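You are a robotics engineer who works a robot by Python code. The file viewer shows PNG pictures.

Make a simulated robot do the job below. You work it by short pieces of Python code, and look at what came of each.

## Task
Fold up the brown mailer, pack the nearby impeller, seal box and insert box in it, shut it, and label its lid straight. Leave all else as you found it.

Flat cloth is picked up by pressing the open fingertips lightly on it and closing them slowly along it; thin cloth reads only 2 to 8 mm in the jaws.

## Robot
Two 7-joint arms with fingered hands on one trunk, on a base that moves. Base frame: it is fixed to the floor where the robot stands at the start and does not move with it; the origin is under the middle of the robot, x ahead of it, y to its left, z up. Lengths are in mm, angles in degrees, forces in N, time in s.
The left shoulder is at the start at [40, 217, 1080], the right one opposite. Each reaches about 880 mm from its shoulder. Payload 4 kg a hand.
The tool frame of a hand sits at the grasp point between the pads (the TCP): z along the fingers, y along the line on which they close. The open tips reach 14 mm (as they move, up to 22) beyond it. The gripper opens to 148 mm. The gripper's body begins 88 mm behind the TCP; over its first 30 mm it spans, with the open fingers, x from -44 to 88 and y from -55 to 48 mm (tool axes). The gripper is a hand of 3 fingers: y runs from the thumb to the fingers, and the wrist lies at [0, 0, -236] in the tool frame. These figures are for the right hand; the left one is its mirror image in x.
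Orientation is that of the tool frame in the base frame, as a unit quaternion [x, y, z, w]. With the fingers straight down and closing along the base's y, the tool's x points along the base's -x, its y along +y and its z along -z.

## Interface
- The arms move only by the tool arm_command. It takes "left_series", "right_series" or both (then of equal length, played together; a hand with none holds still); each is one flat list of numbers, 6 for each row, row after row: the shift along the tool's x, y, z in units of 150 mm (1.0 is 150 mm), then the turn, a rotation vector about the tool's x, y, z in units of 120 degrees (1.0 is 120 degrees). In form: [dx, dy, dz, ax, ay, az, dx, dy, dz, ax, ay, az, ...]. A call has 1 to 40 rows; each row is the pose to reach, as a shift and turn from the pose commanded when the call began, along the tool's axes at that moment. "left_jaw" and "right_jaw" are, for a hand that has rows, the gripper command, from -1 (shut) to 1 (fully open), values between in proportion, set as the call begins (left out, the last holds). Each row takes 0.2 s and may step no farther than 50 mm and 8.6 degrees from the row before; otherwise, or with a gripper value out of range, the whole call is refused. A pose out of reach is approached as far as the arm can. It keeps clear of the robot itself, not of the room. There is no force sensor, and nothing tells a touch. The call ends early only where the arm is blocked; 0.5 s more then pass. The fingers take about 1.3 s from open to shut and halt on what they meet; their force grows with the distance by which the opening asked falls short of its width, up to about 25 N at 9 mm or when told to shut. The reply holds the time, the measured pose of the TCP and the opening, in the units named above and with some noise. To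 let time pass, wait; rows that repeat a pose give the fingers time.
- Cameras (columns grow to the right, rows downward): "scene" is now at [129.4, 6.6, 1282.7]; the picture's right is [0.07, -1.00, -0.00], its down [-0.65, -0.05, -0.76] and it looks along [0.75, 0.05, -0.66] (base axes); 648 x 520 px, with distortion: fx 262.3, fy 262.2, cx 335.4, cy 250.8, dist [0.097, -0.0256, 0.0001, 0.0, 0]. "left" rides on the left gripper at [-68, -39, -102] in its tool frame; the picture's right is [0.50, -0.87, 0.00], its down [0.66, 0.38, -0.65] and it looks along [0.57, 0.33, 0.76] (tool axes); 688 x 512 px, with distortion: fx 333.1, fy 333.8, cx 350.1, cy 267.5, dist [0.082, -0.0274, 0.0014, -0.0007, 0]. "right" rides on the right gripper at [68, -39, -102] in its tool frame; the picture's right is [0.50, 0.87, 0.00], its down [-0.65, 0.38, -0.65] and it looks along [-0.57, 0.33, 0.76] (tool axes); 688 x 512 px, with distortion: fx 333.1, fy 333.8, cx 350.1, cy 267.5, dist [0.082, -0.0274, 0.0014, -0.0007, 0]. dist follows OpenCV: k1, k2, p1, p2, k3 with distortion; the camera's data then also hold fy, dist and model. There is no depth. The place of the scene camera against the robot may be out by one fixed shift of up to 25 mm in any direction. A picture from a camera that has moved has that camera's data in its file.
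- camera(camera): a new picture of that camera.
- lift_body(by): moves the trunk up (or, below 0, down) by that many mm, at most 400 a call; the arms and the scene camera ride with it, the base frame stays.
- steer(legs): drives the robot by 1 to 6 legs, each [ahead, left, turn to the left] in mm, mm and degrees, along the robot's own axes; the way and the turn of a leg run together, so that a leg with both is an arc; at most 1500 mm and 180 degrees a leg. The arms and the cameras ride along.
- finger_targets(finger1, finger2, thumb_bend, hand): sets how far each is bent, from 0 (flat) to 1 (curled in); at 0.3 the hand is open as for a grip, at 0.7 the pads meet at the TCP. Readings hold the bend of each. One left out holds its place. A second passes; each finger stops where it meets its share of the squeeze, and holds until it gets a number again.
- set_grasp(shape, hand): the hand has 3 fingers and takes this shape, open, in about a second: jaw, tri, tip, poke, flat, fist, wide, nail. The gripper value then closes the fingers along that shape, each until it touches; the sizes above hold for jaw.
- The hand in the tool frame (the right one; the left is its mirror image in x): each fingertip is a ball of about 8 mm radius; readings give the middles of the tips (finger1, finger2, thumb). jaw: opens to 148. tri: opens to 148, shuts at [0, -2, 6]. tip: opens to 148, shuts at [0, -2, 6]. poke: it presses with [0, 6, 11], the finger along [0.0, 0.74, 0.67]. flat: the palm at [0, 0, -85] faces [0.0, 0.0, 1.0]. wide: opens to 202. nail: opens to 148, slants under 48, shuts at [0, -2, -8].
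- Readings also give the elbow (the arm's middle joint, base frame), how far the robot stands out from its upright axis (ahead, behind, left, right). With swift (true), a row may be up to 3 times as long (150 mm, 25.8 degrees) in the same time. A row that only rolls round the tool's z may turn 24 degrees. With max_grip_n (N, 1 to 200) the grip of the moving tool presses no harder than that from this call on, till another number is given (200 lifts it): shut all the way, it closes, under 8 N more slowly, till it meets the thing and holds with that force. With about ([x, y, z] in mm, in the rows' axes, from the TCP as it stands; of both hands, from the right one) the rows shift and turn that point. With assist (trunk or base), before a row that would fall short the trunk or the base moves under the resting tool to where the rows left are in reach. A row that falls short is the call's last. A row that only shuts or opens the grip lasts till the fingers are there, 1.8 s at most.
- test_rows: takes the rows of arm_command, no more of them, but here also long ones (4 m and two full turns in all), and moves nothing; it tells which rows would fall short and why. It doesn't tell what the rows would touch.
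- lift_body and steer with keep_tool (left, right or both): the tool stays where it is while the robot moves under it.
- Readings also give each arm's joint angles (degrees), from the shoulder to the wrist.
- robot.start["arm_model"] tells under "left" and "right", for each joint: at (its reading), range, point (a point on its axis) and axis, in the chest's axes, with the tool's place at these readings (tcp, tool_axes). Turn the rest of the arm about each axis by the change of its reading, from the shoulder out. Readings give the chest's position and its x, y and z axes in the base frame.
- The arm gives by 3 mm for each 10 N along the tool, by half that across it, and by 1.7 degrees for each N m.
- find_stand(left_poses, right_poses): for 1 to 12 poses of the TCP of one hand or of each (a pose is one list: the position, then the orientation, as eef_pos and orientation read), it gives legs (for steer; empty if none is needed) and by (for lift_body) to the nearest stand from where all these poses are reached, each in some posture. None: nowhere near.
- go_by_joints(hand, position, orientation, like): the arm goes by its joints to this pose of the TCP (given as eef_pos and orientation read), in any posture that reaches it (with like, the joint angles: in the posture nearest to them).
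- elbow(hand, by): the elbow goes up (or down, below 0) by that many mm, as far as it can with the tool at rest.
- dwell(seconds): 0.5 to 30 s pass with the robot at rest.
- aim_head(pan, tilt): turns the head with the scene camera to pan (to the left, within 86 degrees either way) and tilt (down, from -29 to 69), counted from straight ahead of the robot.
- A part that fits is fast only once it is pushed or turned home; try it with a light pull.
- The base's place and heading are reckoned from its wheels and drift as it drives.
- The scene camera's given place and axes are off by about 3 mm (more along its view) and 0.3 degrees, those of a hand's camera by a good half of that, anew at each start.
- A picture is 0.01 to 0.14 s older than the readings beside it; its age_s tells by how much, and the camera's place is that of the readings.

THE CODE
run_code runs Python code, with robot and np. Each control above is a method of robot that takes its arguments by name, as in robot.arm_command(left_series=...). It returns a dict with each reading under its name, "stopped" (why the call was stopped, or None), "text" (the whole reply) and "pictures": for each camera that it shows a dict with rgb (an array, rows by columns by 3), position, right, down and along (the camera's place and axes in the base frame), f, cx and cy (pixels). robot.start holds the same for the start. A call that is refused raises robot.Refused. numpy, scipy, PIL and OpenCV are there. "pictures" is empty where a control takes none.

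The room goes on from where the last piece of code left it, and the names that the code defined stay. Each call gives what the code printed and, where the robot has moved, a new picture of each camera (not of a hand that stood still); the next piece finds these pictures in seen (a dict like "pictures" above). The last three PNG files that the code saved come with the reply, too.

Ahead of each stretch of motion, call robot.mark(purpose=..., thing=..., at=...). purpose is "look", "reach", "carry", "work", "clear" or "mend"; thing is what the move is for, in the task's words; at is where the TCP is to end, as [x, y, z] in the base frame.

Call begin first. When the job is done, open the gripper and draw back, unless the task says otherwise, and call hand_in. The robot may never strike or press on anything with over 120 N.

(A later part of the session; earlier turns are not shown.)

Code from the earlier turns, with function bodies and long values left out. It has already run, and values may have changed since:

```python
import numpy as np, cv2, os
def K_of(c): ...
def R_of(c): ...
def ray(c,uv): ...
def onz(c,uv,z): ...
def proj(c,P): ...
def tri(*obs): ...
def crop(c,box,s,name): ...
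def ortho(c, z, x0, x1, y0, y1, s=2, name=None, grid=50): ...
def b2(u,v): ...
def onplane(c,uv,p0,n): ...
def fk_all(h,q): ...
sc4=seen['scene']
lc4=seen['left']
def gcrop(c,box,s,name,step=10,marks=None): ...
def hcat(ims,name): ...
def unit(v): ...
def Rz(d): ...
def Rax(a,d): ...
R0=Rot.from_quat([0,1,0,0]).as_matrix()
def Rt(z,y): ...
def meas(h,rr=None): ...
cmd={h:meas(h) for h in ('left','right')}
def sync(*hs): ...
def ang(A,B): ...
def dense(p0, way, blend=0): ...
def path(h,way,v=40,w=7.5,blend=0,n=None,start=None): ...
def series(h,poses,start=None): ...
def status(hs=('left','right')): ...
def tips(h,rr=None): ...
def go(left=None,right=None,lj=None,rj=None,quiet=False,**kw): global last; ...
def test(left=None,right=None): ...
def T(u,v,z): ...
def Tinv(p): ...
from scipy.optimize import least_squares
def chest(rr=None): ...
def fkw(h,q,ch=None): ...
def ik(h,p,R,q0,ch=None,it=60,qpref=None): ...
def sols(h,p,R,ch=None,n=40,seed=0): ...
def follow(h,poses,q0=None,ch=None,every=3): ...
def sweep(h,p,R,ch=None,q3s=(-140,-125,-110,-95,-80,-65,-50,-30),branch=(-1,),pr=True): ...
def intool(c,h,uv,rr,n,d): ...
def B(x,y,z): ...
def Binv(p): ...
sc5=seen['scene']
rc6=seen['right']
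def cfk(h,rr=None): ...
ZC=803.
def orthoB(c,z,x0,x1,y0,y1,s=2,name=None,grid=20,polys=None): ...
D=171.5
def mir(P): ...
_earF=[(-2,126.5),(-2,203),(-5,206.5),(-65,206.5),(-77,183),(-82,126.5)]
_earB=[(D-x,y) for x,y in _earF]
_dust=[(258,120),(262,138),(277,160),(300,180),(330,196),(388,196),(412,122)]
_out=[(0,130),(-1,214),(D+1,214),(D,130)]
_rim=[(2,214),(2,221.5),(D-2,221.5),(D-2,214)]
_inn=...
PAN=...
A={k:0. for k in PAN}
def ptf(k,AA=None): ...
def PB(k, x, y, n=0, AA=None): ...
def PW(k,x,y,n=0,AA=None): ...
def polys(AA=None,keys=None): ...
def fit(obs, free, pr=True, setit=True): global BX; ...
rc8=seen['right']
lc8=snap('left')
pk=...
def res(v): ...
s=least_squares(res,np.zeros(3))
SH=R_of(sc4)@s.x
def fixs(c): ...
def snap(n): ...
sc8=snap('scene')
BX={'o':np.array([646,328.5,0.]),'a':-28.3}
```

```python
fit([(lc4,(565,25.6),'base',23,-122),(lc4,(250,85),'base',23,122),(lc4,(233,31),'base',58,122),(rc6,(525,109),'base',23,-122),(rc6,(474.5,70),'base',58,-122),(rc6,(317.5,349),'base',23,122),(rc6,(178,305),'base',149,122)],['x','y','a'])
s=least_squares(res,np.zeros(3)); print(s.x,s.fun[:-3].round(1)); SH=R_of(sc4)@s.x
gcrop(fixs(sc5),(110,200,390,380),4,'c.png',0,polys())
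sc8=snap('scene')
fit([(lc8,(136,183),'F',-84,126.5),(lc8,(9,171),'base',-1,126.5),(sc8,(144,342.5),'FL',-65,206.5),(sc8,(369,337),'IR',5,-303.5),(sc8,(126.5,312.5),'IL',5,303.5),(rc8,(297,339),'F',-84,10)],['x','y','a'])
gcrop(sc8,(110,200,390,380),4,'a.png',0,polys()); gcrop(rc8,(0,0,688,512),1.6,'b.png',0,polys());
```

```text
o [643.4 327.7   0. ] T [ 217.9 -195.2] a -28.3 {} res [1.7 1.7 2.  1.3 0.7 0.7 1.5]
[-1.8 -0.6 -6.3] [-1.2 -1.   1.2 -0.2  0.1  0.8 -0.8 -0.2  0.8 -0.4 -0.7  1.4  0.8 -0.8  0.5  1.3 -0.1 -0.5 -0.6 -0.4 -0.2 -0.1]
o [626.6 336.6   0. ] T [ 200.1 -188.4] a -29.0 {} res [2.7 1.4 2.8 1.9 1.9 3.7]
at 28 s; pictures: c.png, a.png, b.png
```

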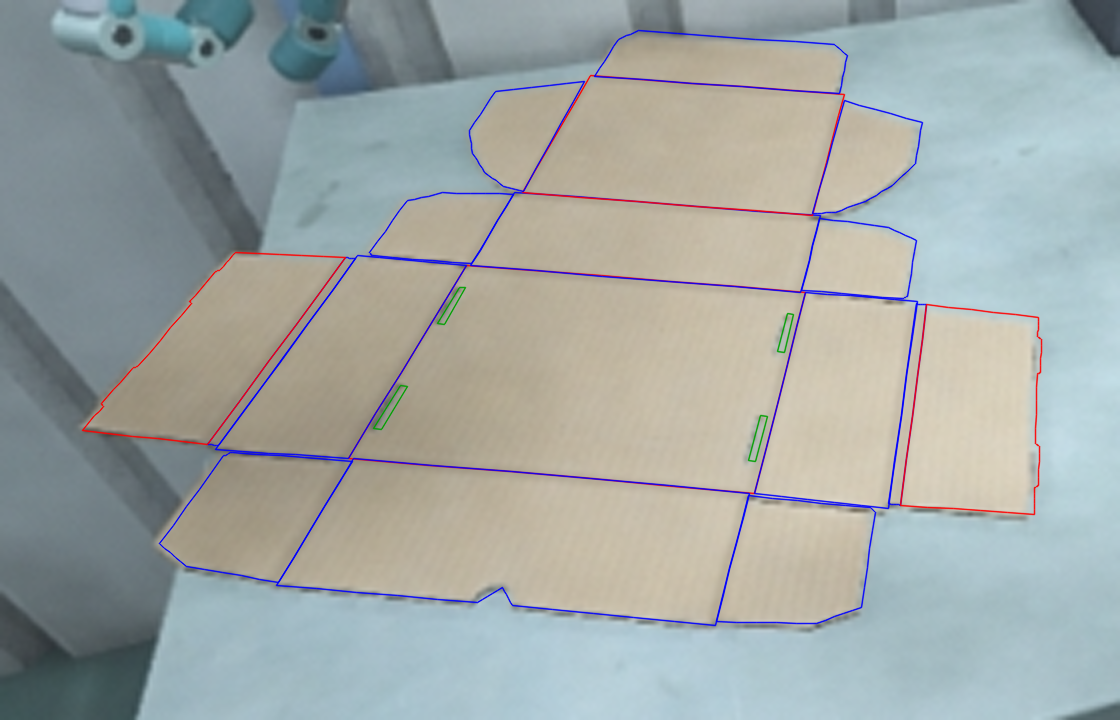

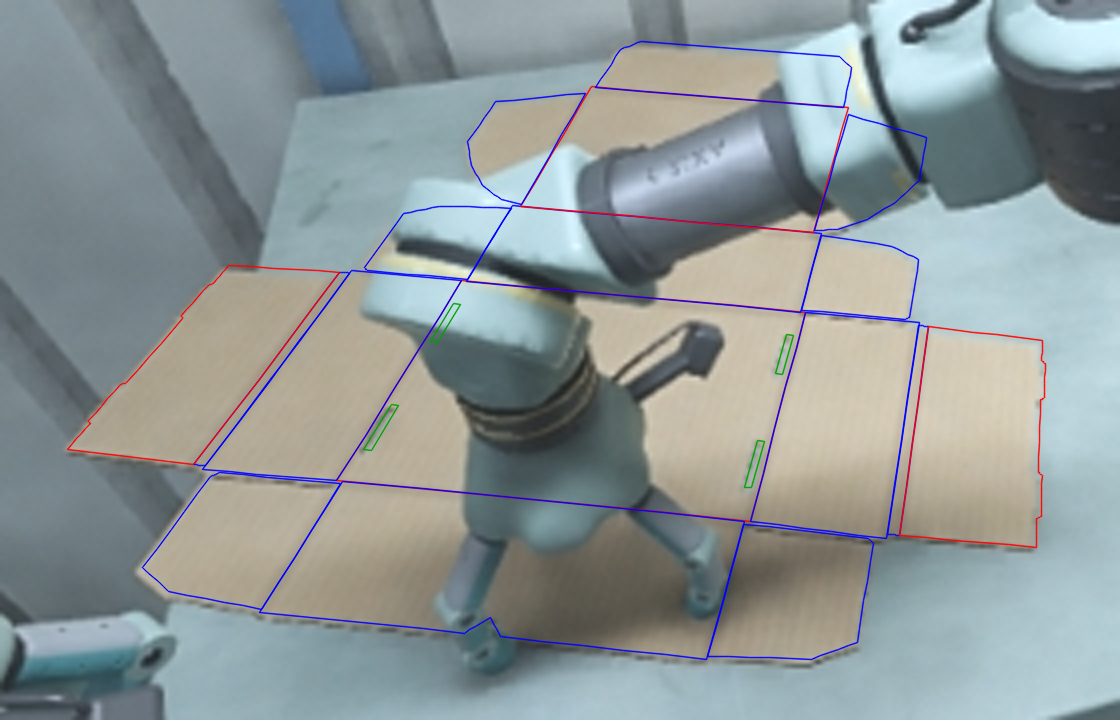

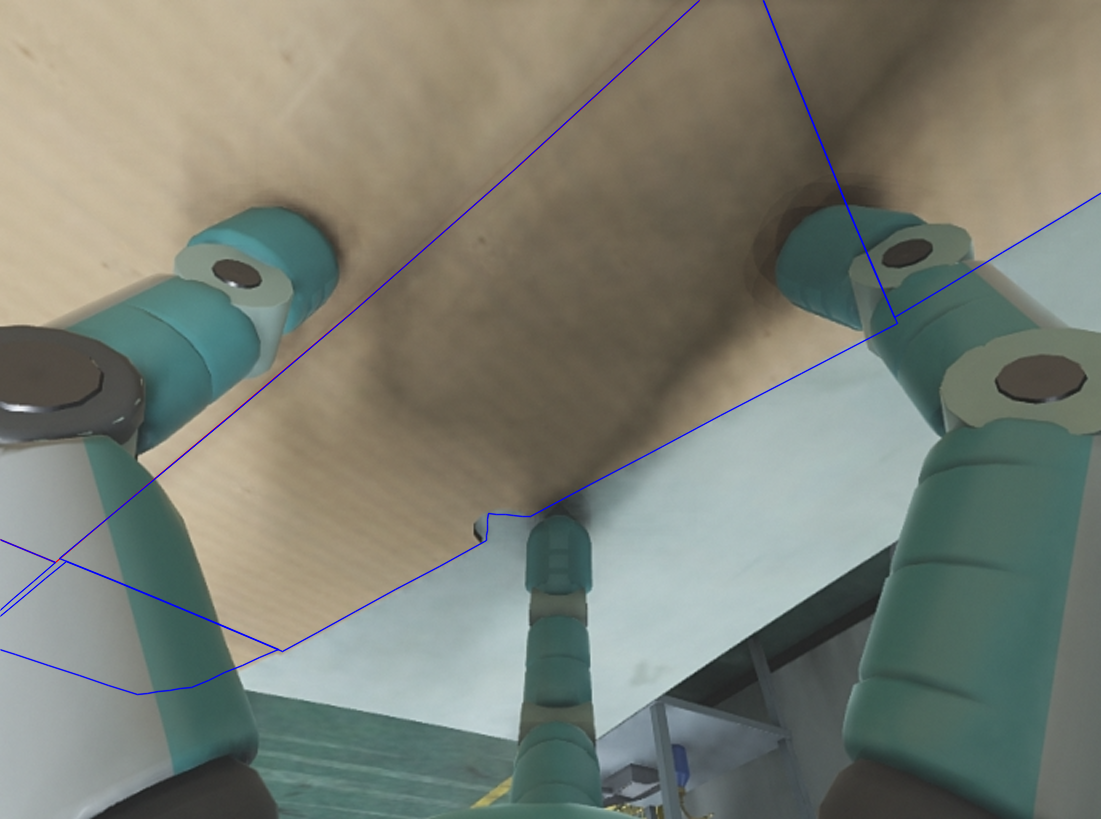

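```python
def RB(yaw,tilt=0,toward=0):
    # hand down, yawed in the box frame; wrist leaning by tilt toward heading 'toward' (box frame)
    ax=Rz(BX['a']+toward+90)@np.array([1.,0,0])
    return Rax(ax,tilt)@Rz(BX['a']+yaw)@R0
def fl(p): return [float(x) for x in p]
robot.mark(purpose="reach",thing="brown mailer's front wall",at=fl(B(-75,75,830)))
last=robot.set_grasp(shape='nail',hand='left')
p0,R_=cmd['right']
PR=path('right',[(p0+[0,0,20],R_),(B(98,-55,832),RB(90)),(B(98,-55,812),RB(90))],v=25,blend=12)
PL=path('left',[(B(-80,75,850),RB(-90))],n=len(PR))
t=test(left=PL,right=PR)
if 'every row' in t['text']: go(left=PL,right=PR,lj=-0.42); print(last['left_fingertips'])
```

```text
every row is in reach
left fingertips at the last pose, as now bent (base frame): [[592.0, 360.0, 845.0], [660.0, 482.0, 845.0], [521.0, 481.0, 845.0]]
right fingertips at the last pose, as now bent (base frame): [[632.0, 210.0, 806.0], [684.0, 302.0, 806.0], [737.0, 213.0, 806.0]]
left pos [591.7 441.2 850.2] err [-1.2  0.2  0.2] rot err 0.4 w 39.9 q [  92.8   37.4 -112.6  102.9 -116.    81.7 -160.2] elb [ 480.2  677.  1186.7]
    tips [[592.0, 413.1, 860.0], [615.3, 456.0, 859.2], [566.4, 455.4, 858.0]] bend [0.64, 0.64, 0.51]
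right pos [684.  242.7 817.2] err [-1.7  1.7  5.2] rot err 0.5 w 104.8 q [  84.4   -2.4 -110.8   47.  -103.8   84.4   46.2] elb [ 465.    86.1 1140.6]
    tips [[632.9, 211.3, 810.8], [681.6, 303.2, 812.2], [737.2, 213.6, 810.8]] bend [0.42, 0.42, 0.42]
clock 31.6 stopped None chest [91.0, 307.5, 1185.3]
[[-24.4, 14.0, -9.7], [24.4, 13.3, -9.1], [0.0, -29.0, -7.7]]
at 32 s; pictures: scene, right, left
```

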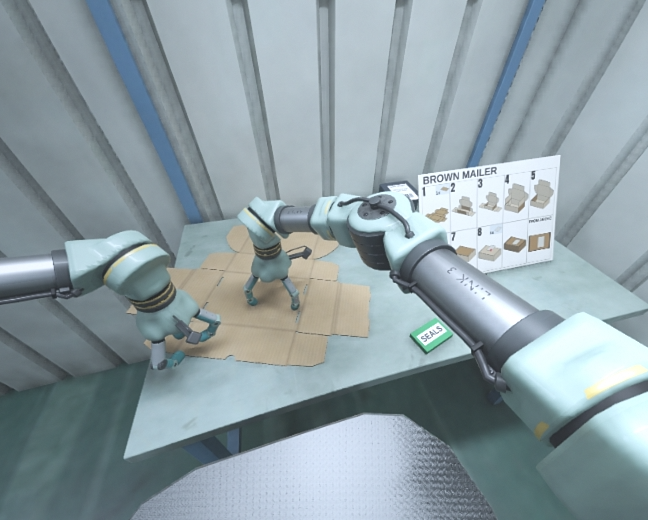

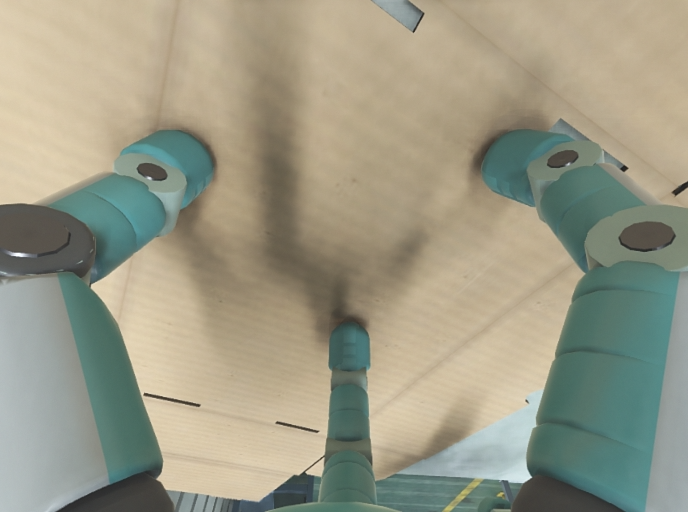

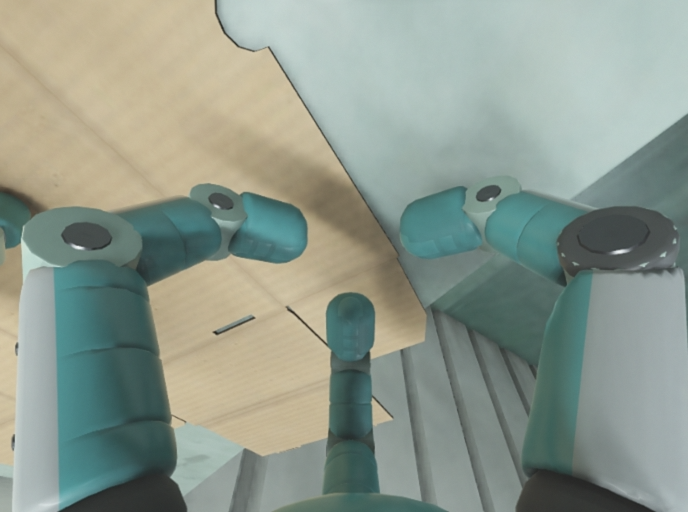

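```python
lc9=seen['left']; rc9=seen['right']; sc9=fixs(seen['scene'])
gcrop(lc9,(170,150,560,380),3.4,'a.png',0,polys())
gcrop(sc9,(125,290,240,385),9,'b.png',0)
print([intool(lc9,'left',uv,last,(-1,0,0),9) for uv in [(612,237),(488,192),(440,225),(401,225)]])
print(Binv(onz(lc9,(269,46),ZC)),Binv(onz(lc9,(399,260),ZC)),Binv(onz(lc9,(288,307),ZC)),Binv(onz(lc9,(254,315),ZC)))
```

```text
[array([ -9. , -61.7, -48.8]), array([ -9. , -47.6, -16.9]), array([ -9. , -32.3, -22.1]), array([ -9. , -21. , -13.5])]
[-81.4   8.3 803. ] [-80.2 127.6 803. ] [  0.7 127.2 803. ] [ 25.2 121.9 803. ]
at 32 s; pictures: a.png, b.png
```

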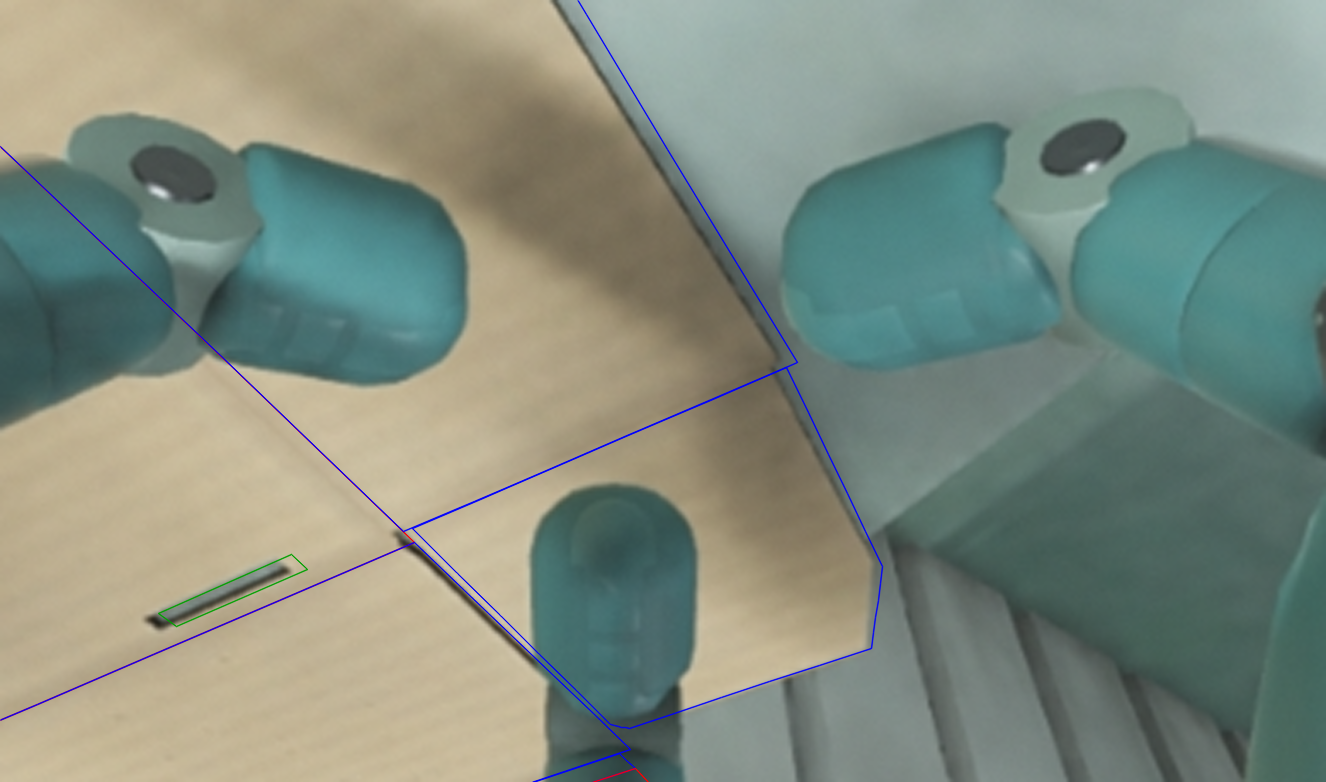

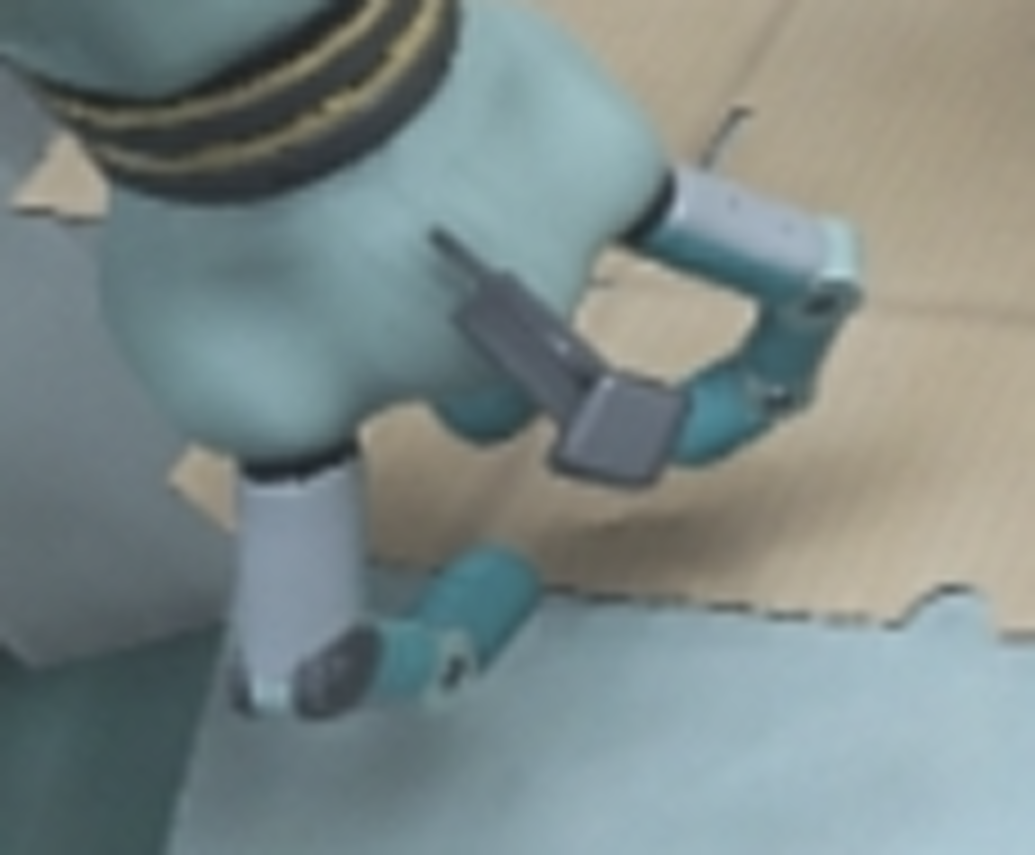

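```python
def at(p,R,tip): return (np.array(p)-R@np.array(tip,float),R)
NT=[0,-29,-7.7]
Rn=RB(-90,6,180)
def st(h):
    t=tips(h); print('   box tips',np.round([Binv(x)-[0,0,ZC] for x in t],1).tolist(),'tool',last[h+'_fingertips'])
go(left=path('left',[at(B(-99,75,814),Rn,NT)],v=16),quiet=False); st('left')
for z in (810,806.5):
    go(left=path('left',[at(B(-99,75,z),Rn,NT)],v=4)); st('left')
```

```text
left pos [602.5 435.4 811.1] err [ 0.3 -0.4  1.7] rot err 0.5 w 42.1 q [  87.2   38.5 -112.5  103.5 -124.1   73.7 -153.6] elb [ 475.5  683.9 1158.8]
    tips [[602.1, 406.3, 820.5], [626.5, 450.5, 820.2], [575.9, 450.0, 816.0]] bend [0.63, 0.63, 0.51]
clock 32.9 stopped None chest [90.9, 307.7, 1185.3]
   box tips [[-55.2, 49.1, 17.5], [-55.3, 99.6, 17.2], [-99.3, 74.7, 13.0]] tool [[-25.6, 14.9, -7.8], [24.9, 14.4, -7.6], [-0.3, -29.6, -8.2]]
left pos [601.1 435.3 806.3] err [-1.1 -0.5  0.9] rot err 0.4 w 42.1 q [  86.8   38.3 -112.6  103.3 -124.3   73.4 -153.3] elb [ 477.5  682.5 1155.9]
    tips [[600.8, 406.2, 815.7], [625.0, 450.5, 815.4], [574.5, 449.8, 811.2]] bend [0.63, 0.63, 0.51]
clock 33.6 stopped None chest [91.0, 307.7, 1185.3]
   box tips [[-56.3, 48.4, 12.7], [-56.5, 98.9, 12.4], [-100.4, 73.8, 8.2]] tool [[-25.6, 14.9, -7.8], [24.9, 14.4, -7.6], [-0.3, -29.6, -8.2]]
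left pos [601.8 436.1 802.2] err [-0.4  0.3  0.3] rot err 0.4 w 42.1 q [  86.3   38.1 -112.6  102.8 -124.5   73.1 -153.3] elb [ 474.5  683.3 1153.3]
    tips [[601.5, 406.9, 811.6], [625.8, 451.2, 811.3], [575.2, 450.7, 807.1]] bend [0.63, 0.63, 0.51]
clock 34.1 stopped None chest [90.8, 307.5, 1185.3]
   box tips [[-56.1, 49.4, 8.6], [-56.3, 99.9, 8.3], [-100.2, 74.9, 4.1]] tool [[-25.6, 14.9, -7.8], [24.9, 14.4, -7.6], [-0.3, -29.6, -8.2]]
at 34 s; pictures: scene, left
```

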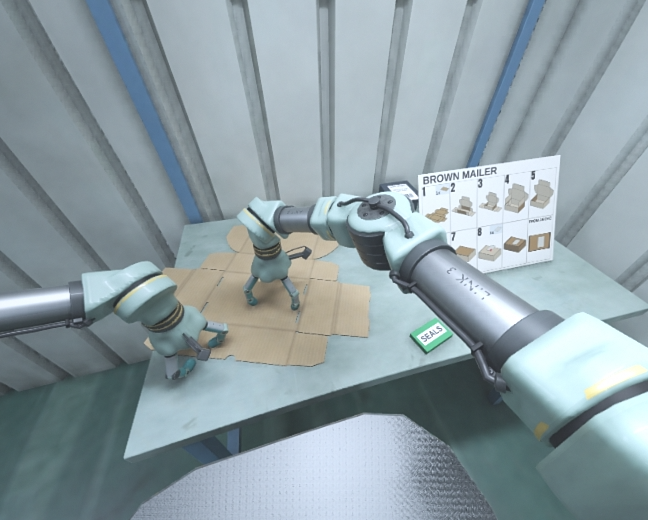

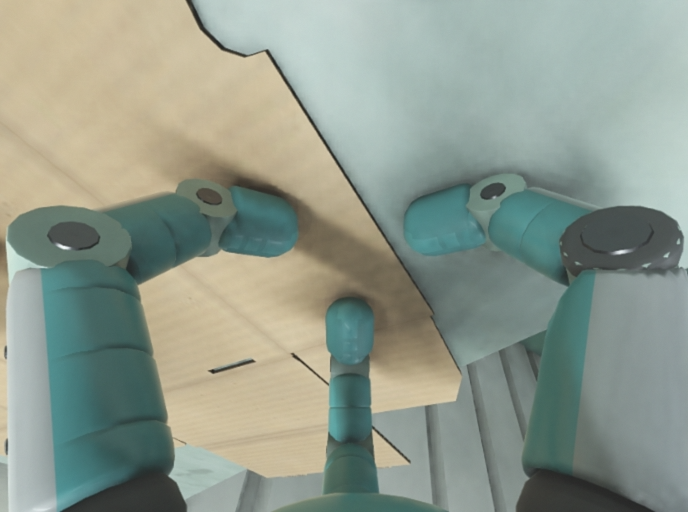

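```python
lc10=seen['left']
print(tri((lc9,(269,46)),(lc10,(267,51))),tri((lc9,(399,260)),(lc10,(432,316))),tri((lc9,(288,307)),(lc10,(292,353))))
for z in (803.5,801):
    go(left=path('left',[at(B(-98,75,z),Rn,NT)],v=4)); st('left')
```

```text
(array([558.4, 384.2, 808.3]), [0.4, 0.4]) (array([619.7, 488.3, 800.8]), [0.2, 0.2]) (array([688.1, 447. , 803.8]), [0.4, 0.4])
left pos [601.8 436.9 802.1] err [-1.3  1.6  3.2] rot err 0.3 w 43.0 q [  86.1   38.  -112.7  102.4 -124.3   73.  -153.5] elb [ 478.6  684.6 1156.1]
    tips [[601.5, 407.7, 811.4], [625.8, 452.0, 811.2], [575.6, 451.8, 808.1]] bend [0.63, 0.63, 0.51]
clock 34.8 stopped None chest [90.1, 306.6, 1185.1]
   box tips [[-56.4, 50.1, 8.4], [-56.6, 100.6, 8.2], [-100.4, 76.1, 5.1]] tool [[-25.6, 14.9, -7.8], [24.9, 14.4, -7.6], [0.2, -29.3, -9.2]]
left pos [601.8 436.9 802. ] err [-1.3  1.6  5.6] rot err 0.3 w 43.3 q [  86.1   37.8 -112.7  102.2 -124.2   73.1 -153.7] elb [ 479.3  683.4 1152.2]
    tips [[601.1, 408.4, 811.1], [625.7, 452.0, 811.2], [575.6, 451.8, 808.0]] bend [0.63, 0.63, 0.51]
clock 35.6 stopped None chest [89.1, 307.6, 1186.4]
   box tips [[-57.1, 50.4, 8.1], [-56.6, 100.5, 8.2], [-100.4, 76.1, 5.0]] tool [[-25.2, 14.2, -7.7], [24.9, 14.4, -7.6], [0.2, -29.3, -9.2]]
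at 36 s; pictures: scene
```

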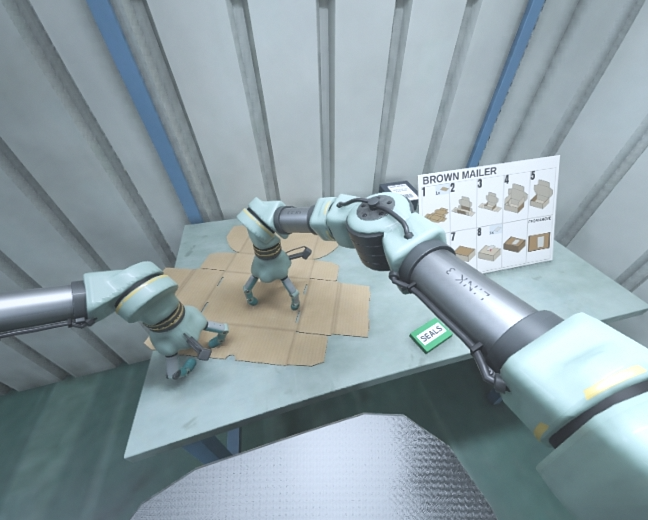

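```python
robot.mark(purpose="work",thing="brown mailer's front wall",at=fl(B(20,75,860)))
Rn=RB(-90,9,180); NT=[0,-29.4,-8.5]
go(left=path('left',[at(B(-96,75,806),Rn,NT),at(B(-83,75,806),Rn,NT)],v=4)); st('left')
c=snap('left'); gcrop(c,(250,120,560,380),4,'a.png',0,polys(keys=['F']))
```

```text
left pos [613.9 429.  805.1] err [-3.   1.3  2.9] rot err 0.3 w 46.5 q [  85.9   37.7 -111.9  101.8 -125.7   71.3 -152.4] elb [ 476.4  677.  1153.3]
    tips [[612.9, 400.7, 814.9], [638.6, 445.1, 815.1], [585.1, 445.5, 808.0]] bend [0.63, 0.62, 0.5]
clock 37.2 stopped None chest [89.8, 306.5, 1185.1]
   box tips [[-43.1, 49.5, 11.9], [-42.0, 100.8, 12.1], [-89.1, 75.2, 5.0]] tool [[-25.2, 14.2, -7.7], [26.1, 15.1, -7.8], [0.4, -32.4, -7.9]]
at 37 s; pictures: scene, left, a.png
```

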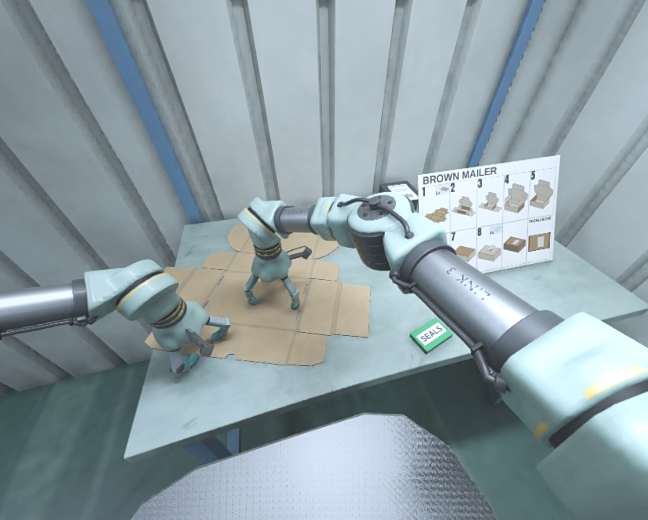

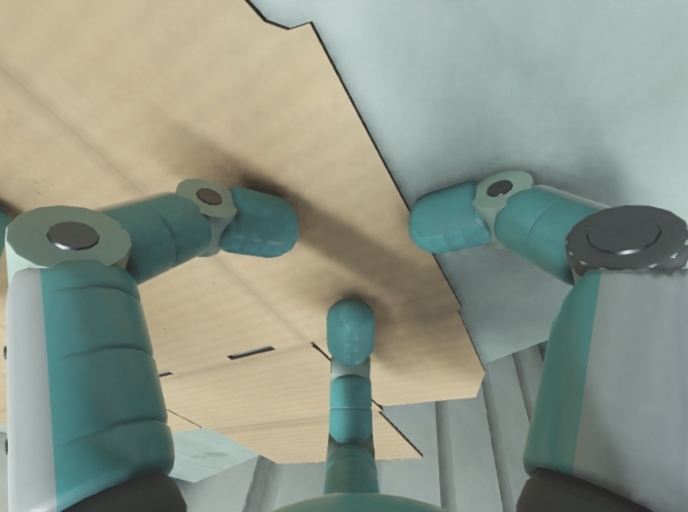

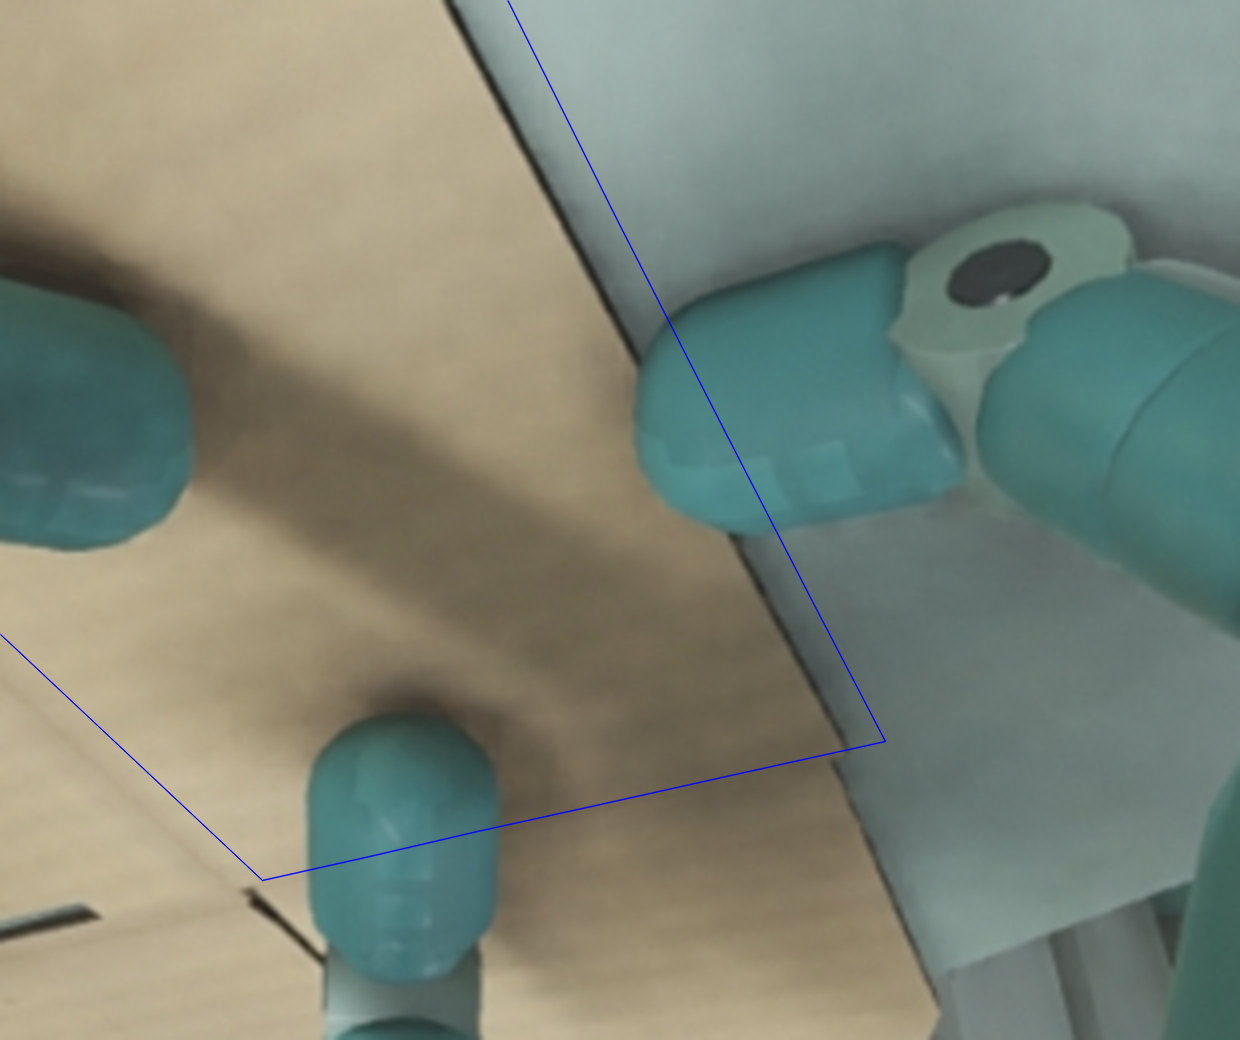

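```python
go(left=path('left',[at(B(-77,75,807),Rn,NT)],v=3)); st('left')
c=snap('left'); gcrop(c,(250,120,560,380),4,'a.png',0,polys(keys=['F']))
```

```text
left pos [620.  424.6 805.1] err [-2.1 -0.2  1.9] rot err 0.3 w 42.9 q [  85.8   37.1 -111.7  100.6 -125.2   71.2 -153.1] elb [ 481.3  674.3 1153. ]
    tips [[618.9, 396.3, 814.9], [644.7, 440.7, 815.1], [593.4, 438.8, 808.0]] bend [0.63, 0.62, 0.52]
clock 38.3 stopped None chest [90.8, 307.2, 1186.0]
   box tips [[-35.7, 48.5, 11.9], [-34.5, 99.8, 12.1], [-78.5, 73.3, 5.0]] tool [[-25.2, 14.2, -7.7], [26.1, 15.1, -7.8], [-0.6, -29.3, -7.5]]
at 38 s; pictures: scene, left, a.png
```

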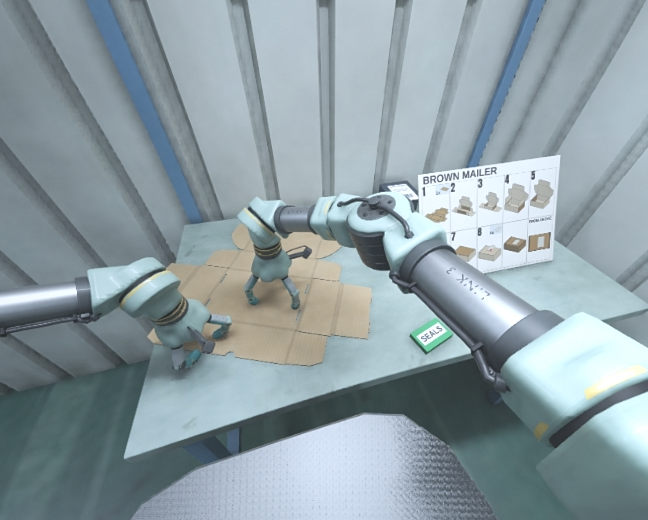

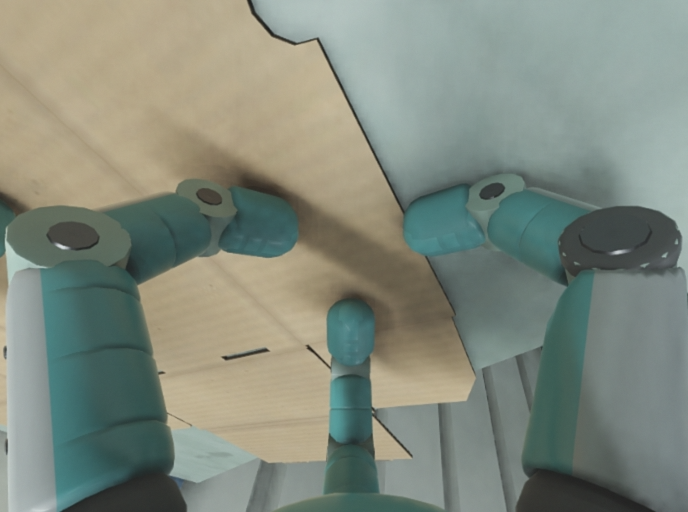

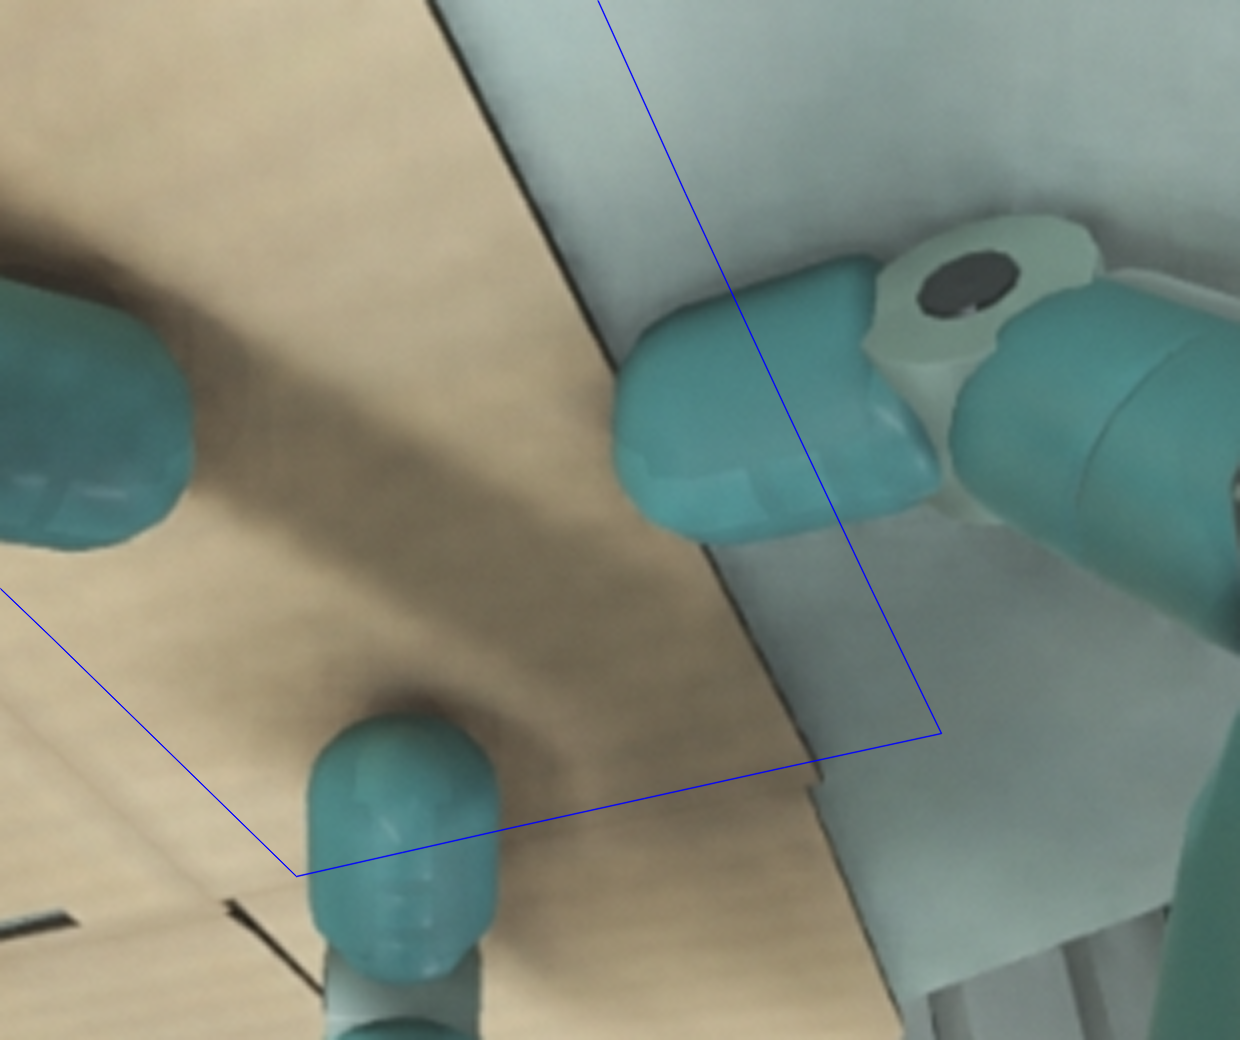

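```python
c0=snap('left'); print([Binv(onz(c0,uv,ZC)) for uv in [(318,39),(455,315),(307,346)]])
go(left=path('left',[at(B(-75,75,811),Rn,NT),at(B(-73,75,824),Rn,NT)],v=4)); st('left')
c=snap('left'); gcrop(c,(250,120,560,380),4,'a.png',0,polys(keys=['F']))
```

```text
[array([-74.3,  13.8, 803. ]), array([-70.1, 130.4, 803. ]), array([ 13.4, 129.6, 803. ])]
left pos [625.1 423.  821.3] err [-0.5  0.1  1.1] rot err 0.5 w 42.8 q [  87.8   37.3 -111.3  101.2 -124.    72.4 -153.9] elb [ 482.   672.9 1164. ]
    tips [[623.9, 394.8, 831.2], [649.8, 439.1, 831.4], [598.9, 437.6, 825.1]] bend [0.63, 0.62, 0.51]
clock 39.8 stopped None chest [92.3, 306.6, 1185.5]
   box tips [[-30.6, 49.6, 28.2], [-29.3, 100.9, 28.4], [-73.2, 75.0, 22.1]] tool [[-25.2, 14.2, -7.7], [26.1, 15.1, -7.8], [-0.1, -29.0, -8.6]]
at 40 s; pictures: scene, left, a.png
```

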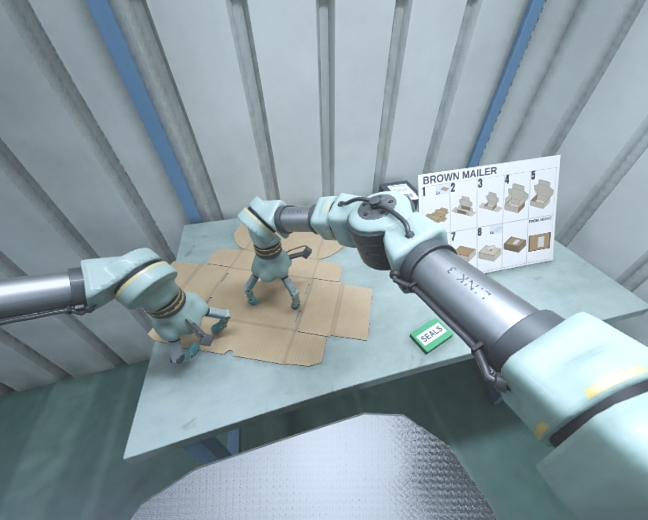

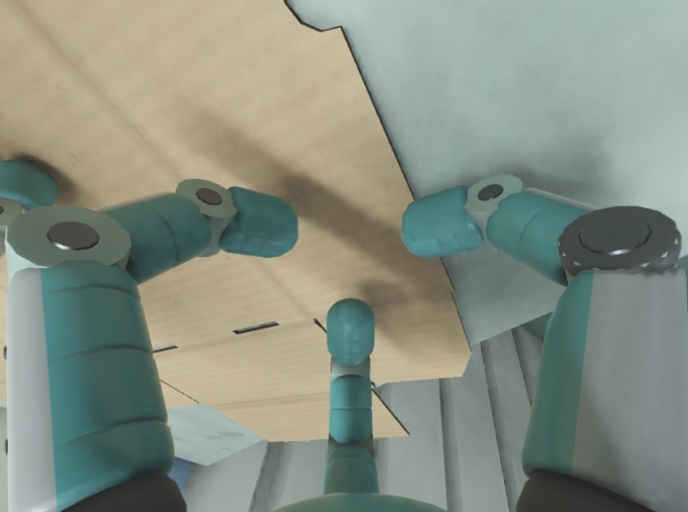

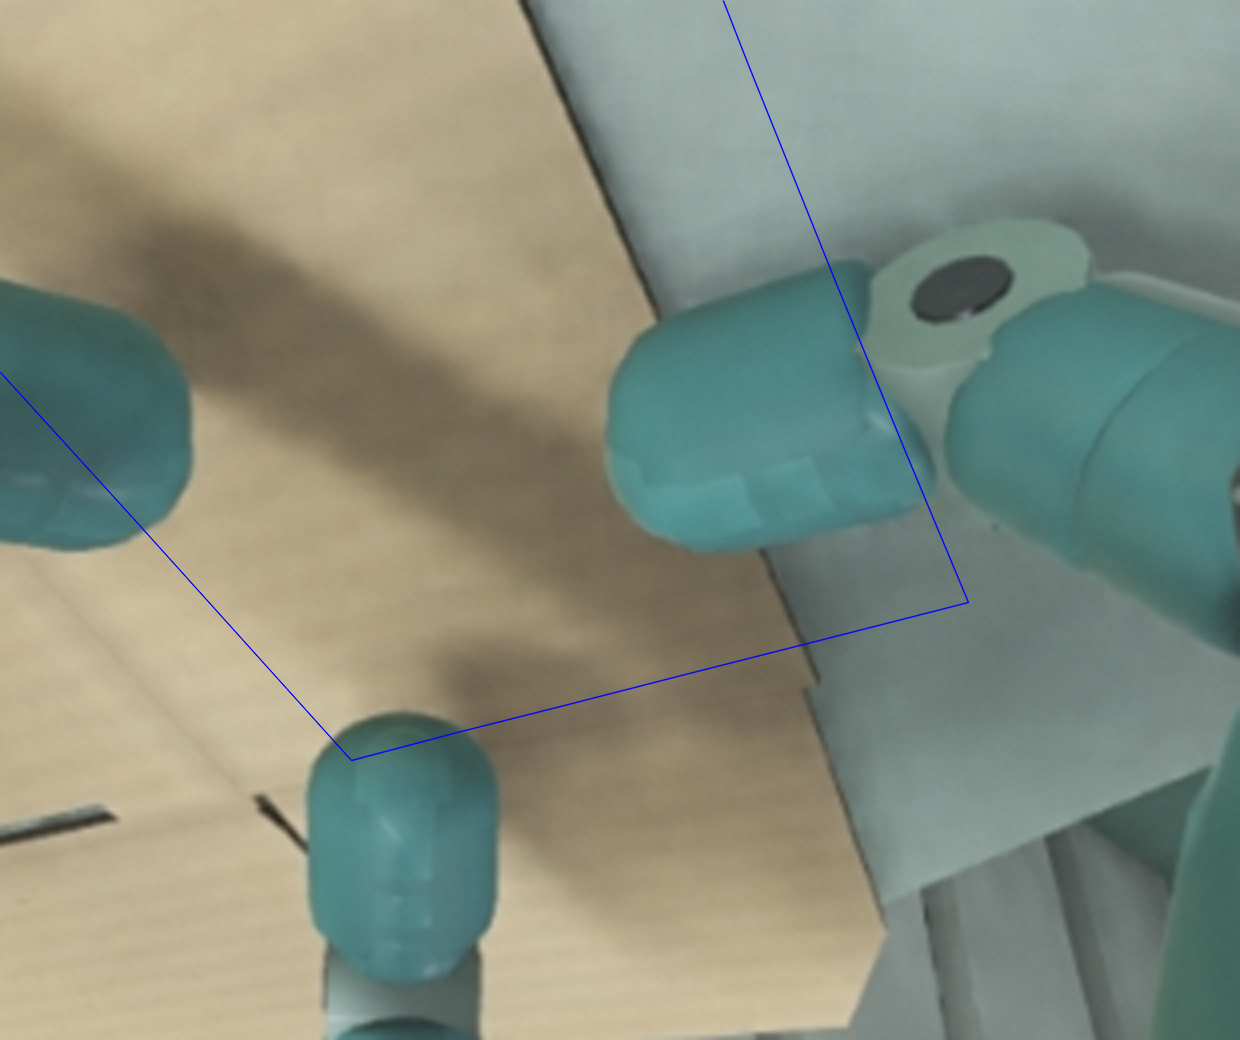

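```python
lc11=snap('left'); sc11=snap('scene'); rc11=snap('right')
fit([(lc11,(341.5,26),'F',-84,10),(lc11,(454.5,290.5),'F',-84,126.5),(lc11,(314,319),'base',-1,126.5),(lc11,(408,435),'OL',-1,214),(lc11,(279,323),'base',23,121),(sc11,(370,340),'IR',5,-303.5),(sc11,(373,290),'IR',D-5,-303.5)],['x','y','a'])
gcrop(sc11,(110,200,390,380),4,'a.png',0,polys()); gcrop(rc11,(0,0,688,512),1.6,'b.png',0,polys());
PT=[0,1,6]; TH_R=[0,-60.7,6]
print(Tinv(B(177,214,0)),Tinv(B(177,-214,0)))
for tilt in (32,40):
    print(tilt); sweep('left',*at(B(180,218,807),RB(90,tilt,190),PT),q3s=(-125,-110,-95))
```

```text
o [634.  336.3   0. ] T [ 207.4 -187.9] a -32.1 {} res [ 5.8  5.5  5.  35.2  4.   7.4  7. ]
[458.5 -69.2   0. ] [ 276.9 -456.7    0. ]
32
40
   [  80.   14. -125.   30.  -63.   27.  -24.] [ 509.  541. 1105.] 22
   [  77.   16. -110.   30.  -82.   32.  -21.] [ 506.  547. 1093.] 28
   [ 73.  16. -95.  30. -98.  36. -21.] [ 503.  550. 1081.] 28
at 40 s; pictures: a.png, b.png
```

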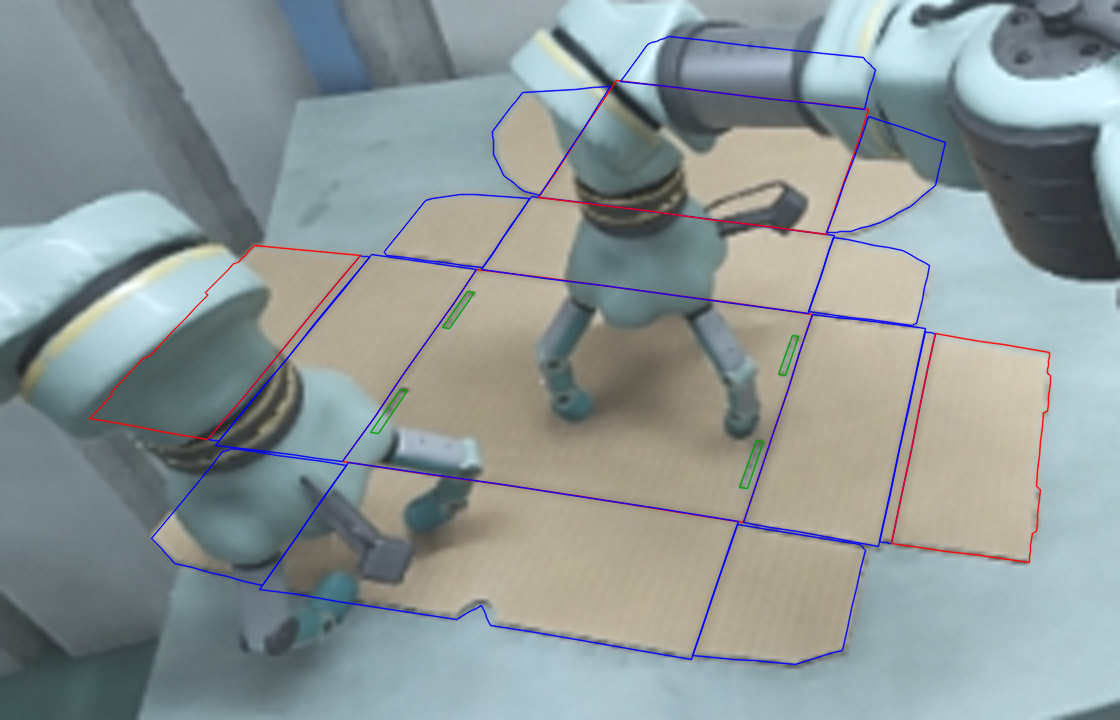

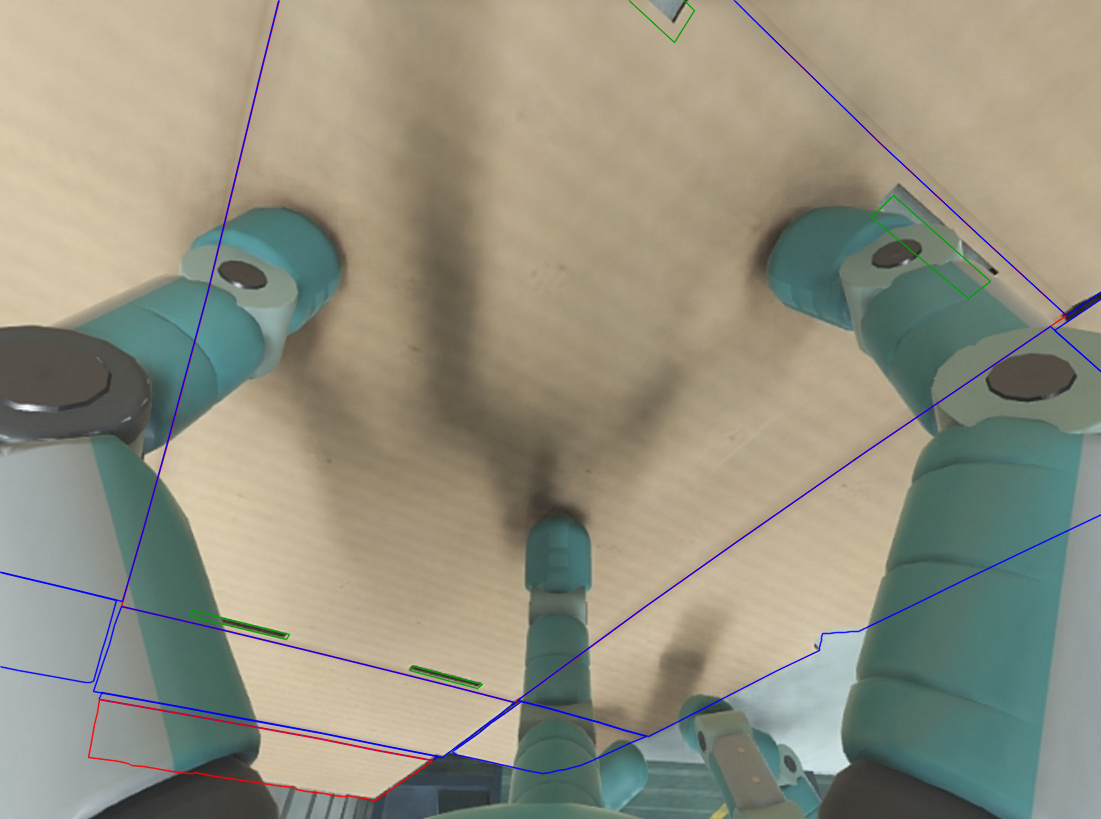

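```python
fit([(lc11,(341.5,26),'F',-84,10),(lc11,(454.5,290.5),'F',-84,126.5),(lc11,(314,319),'base',-1,126.5),(lc11,(408,435),'IL',5,303.5),(lc11,(279,323),'base',23,121),(sc11,(370,340),'IR',5,-303.5),(sc11,(373,290),'IR',D-5,-303.5),(rc11,(623,170),'base',23,-126)],['x','y','a'])
robot.mark(purpose="reach",thing="brown mailer's side wings",at=fl(B(182,219,812)))
RLh=RB(90,40,190); RRh=RB(90,7,0)
pl,Rl=cmd['left']; pr,Rr=cmd['right']
PL=path('left',[(pl+[0,0,30],Rl),(B(40,150,885),RB(-30,12,190)),(B(120,200,890),RB(30,26,190)),(B(178,222,875),RLh)],v=45,w=8.4,blend=20)
PR=path('right',[(pr+[0,0,30],Rr),at(B(184,-222,845),RRh,TH_R),at(B(184,-222,828),RRh,TH_R)],n=len(PL),blend=20)
t=test(left=PL,right=PR); print(len(PL))
if 'every row' in t['text']:
    go(left=PL,right=PR)
    last=robot.set_grasp(shape='poke',hand='left')
    P=path('left',[at(B(184,222,828),RLh,PT)],v=25); t=test(left=P)
    if 'every row' in t['text']: go(left=P); st('left'); st('right')
    gcrop(snap('left'),(0,0,688,512),1.5,'a.png',0,polys()); gcrop(snap('right'),(0,0,688,512),1.5,'b.png',0,polys());
```

```text
o [635.4 332.9   0. ] T [ 209.3 -191. ] a -32.9 {} res [2.6 0.9 1.4 1.2 3.5 5.9 4.8 0.9]
every row is in reach
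left fingertips at the last pose, as now bent (base frame): [[903.0, 451.0, 877.0], [877.0, 408.0, 871.0], [917.0, 410.0, 902.0]]
right fingertips at the last pose, as now bent (base frame): [[564.0, 52.0, 839.0], [621.0, 140.0, 839.0], [668.0, 48.0, 828.0]]
22
left pos [904.6 423.7 877. ] err [-0.9  1.3  2. ] rot err 0.2 w 42.8 q [  73.2   21.4  -73.8   43.  -125.3   52.4  -18.3] elb [ 498.9  582.  1092.7]
    tips [[904.0, 453.6, 876.7], [877.3, 410.2, 870.5], [917.7, 412.8, 902.0]] bend [0.63, 0.62, 0.51]
right pos [618.3  80.6 842. ] err [-0.9  1.7  0.6] rot err 0.3 w 103.9 q [  89.9   26.2 -111.    76.1 -102.3   84.4   48.2] elb [ 420.9  -89.8 1176.3]
    tips [[564.3, 53.9, 839.1], [621.5, 140.9, 840.2], [668.6, 48.7, 828.8]] bend [0.42, 0.42, 0.42]
clock 45.6 stopped None chest [92.5, 305.5, 1185.9]
every row is in reach
left fingertips at the last pose, as now bent (base frame): [[890.0, 444.0, 854.0], [876.0, 418.0, 850.0], [907.0, 420.0, 829.0]]
left pos [907.2 417.2 834.3] err [-0.5 -3.   1.1] rot err 0.2 w 0.0 q [  70.2   17.   -71.8   33.6 -121.8   47.   -23.8] elb [ 497.4  555.3 1071.2]
    tips [[889.8, 443.3, 855.7], [873.2, 415.8, 851.3], [910.8, 415.5, 829.8]] bend [0.78, 0.78, 0.89]
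clock 48.5 stopped None chest [92.5, 305.2, 1185.9]
   box tips [[153.5, 230.9, 52.7], [154.5, 198.8, 48.3], [186.1, 219.1, 26.8]] tool [[-15.8, 9.1, -33.3], [16.6, 9.8, -32.8], [0.1, -0.1, 6.0]]
   box tips [[92.2, -273.1, 36.0], [92.9, -169.0, 37.1], [182.5, -220.8, 25.7]] tool [[51.7, 30.4, 6.4], [-52.4, 29.5, 5.6], [-0.3, -60.7, 5.9]]
at 48 s; pictures: scene, right, left, a.png, b.png
```

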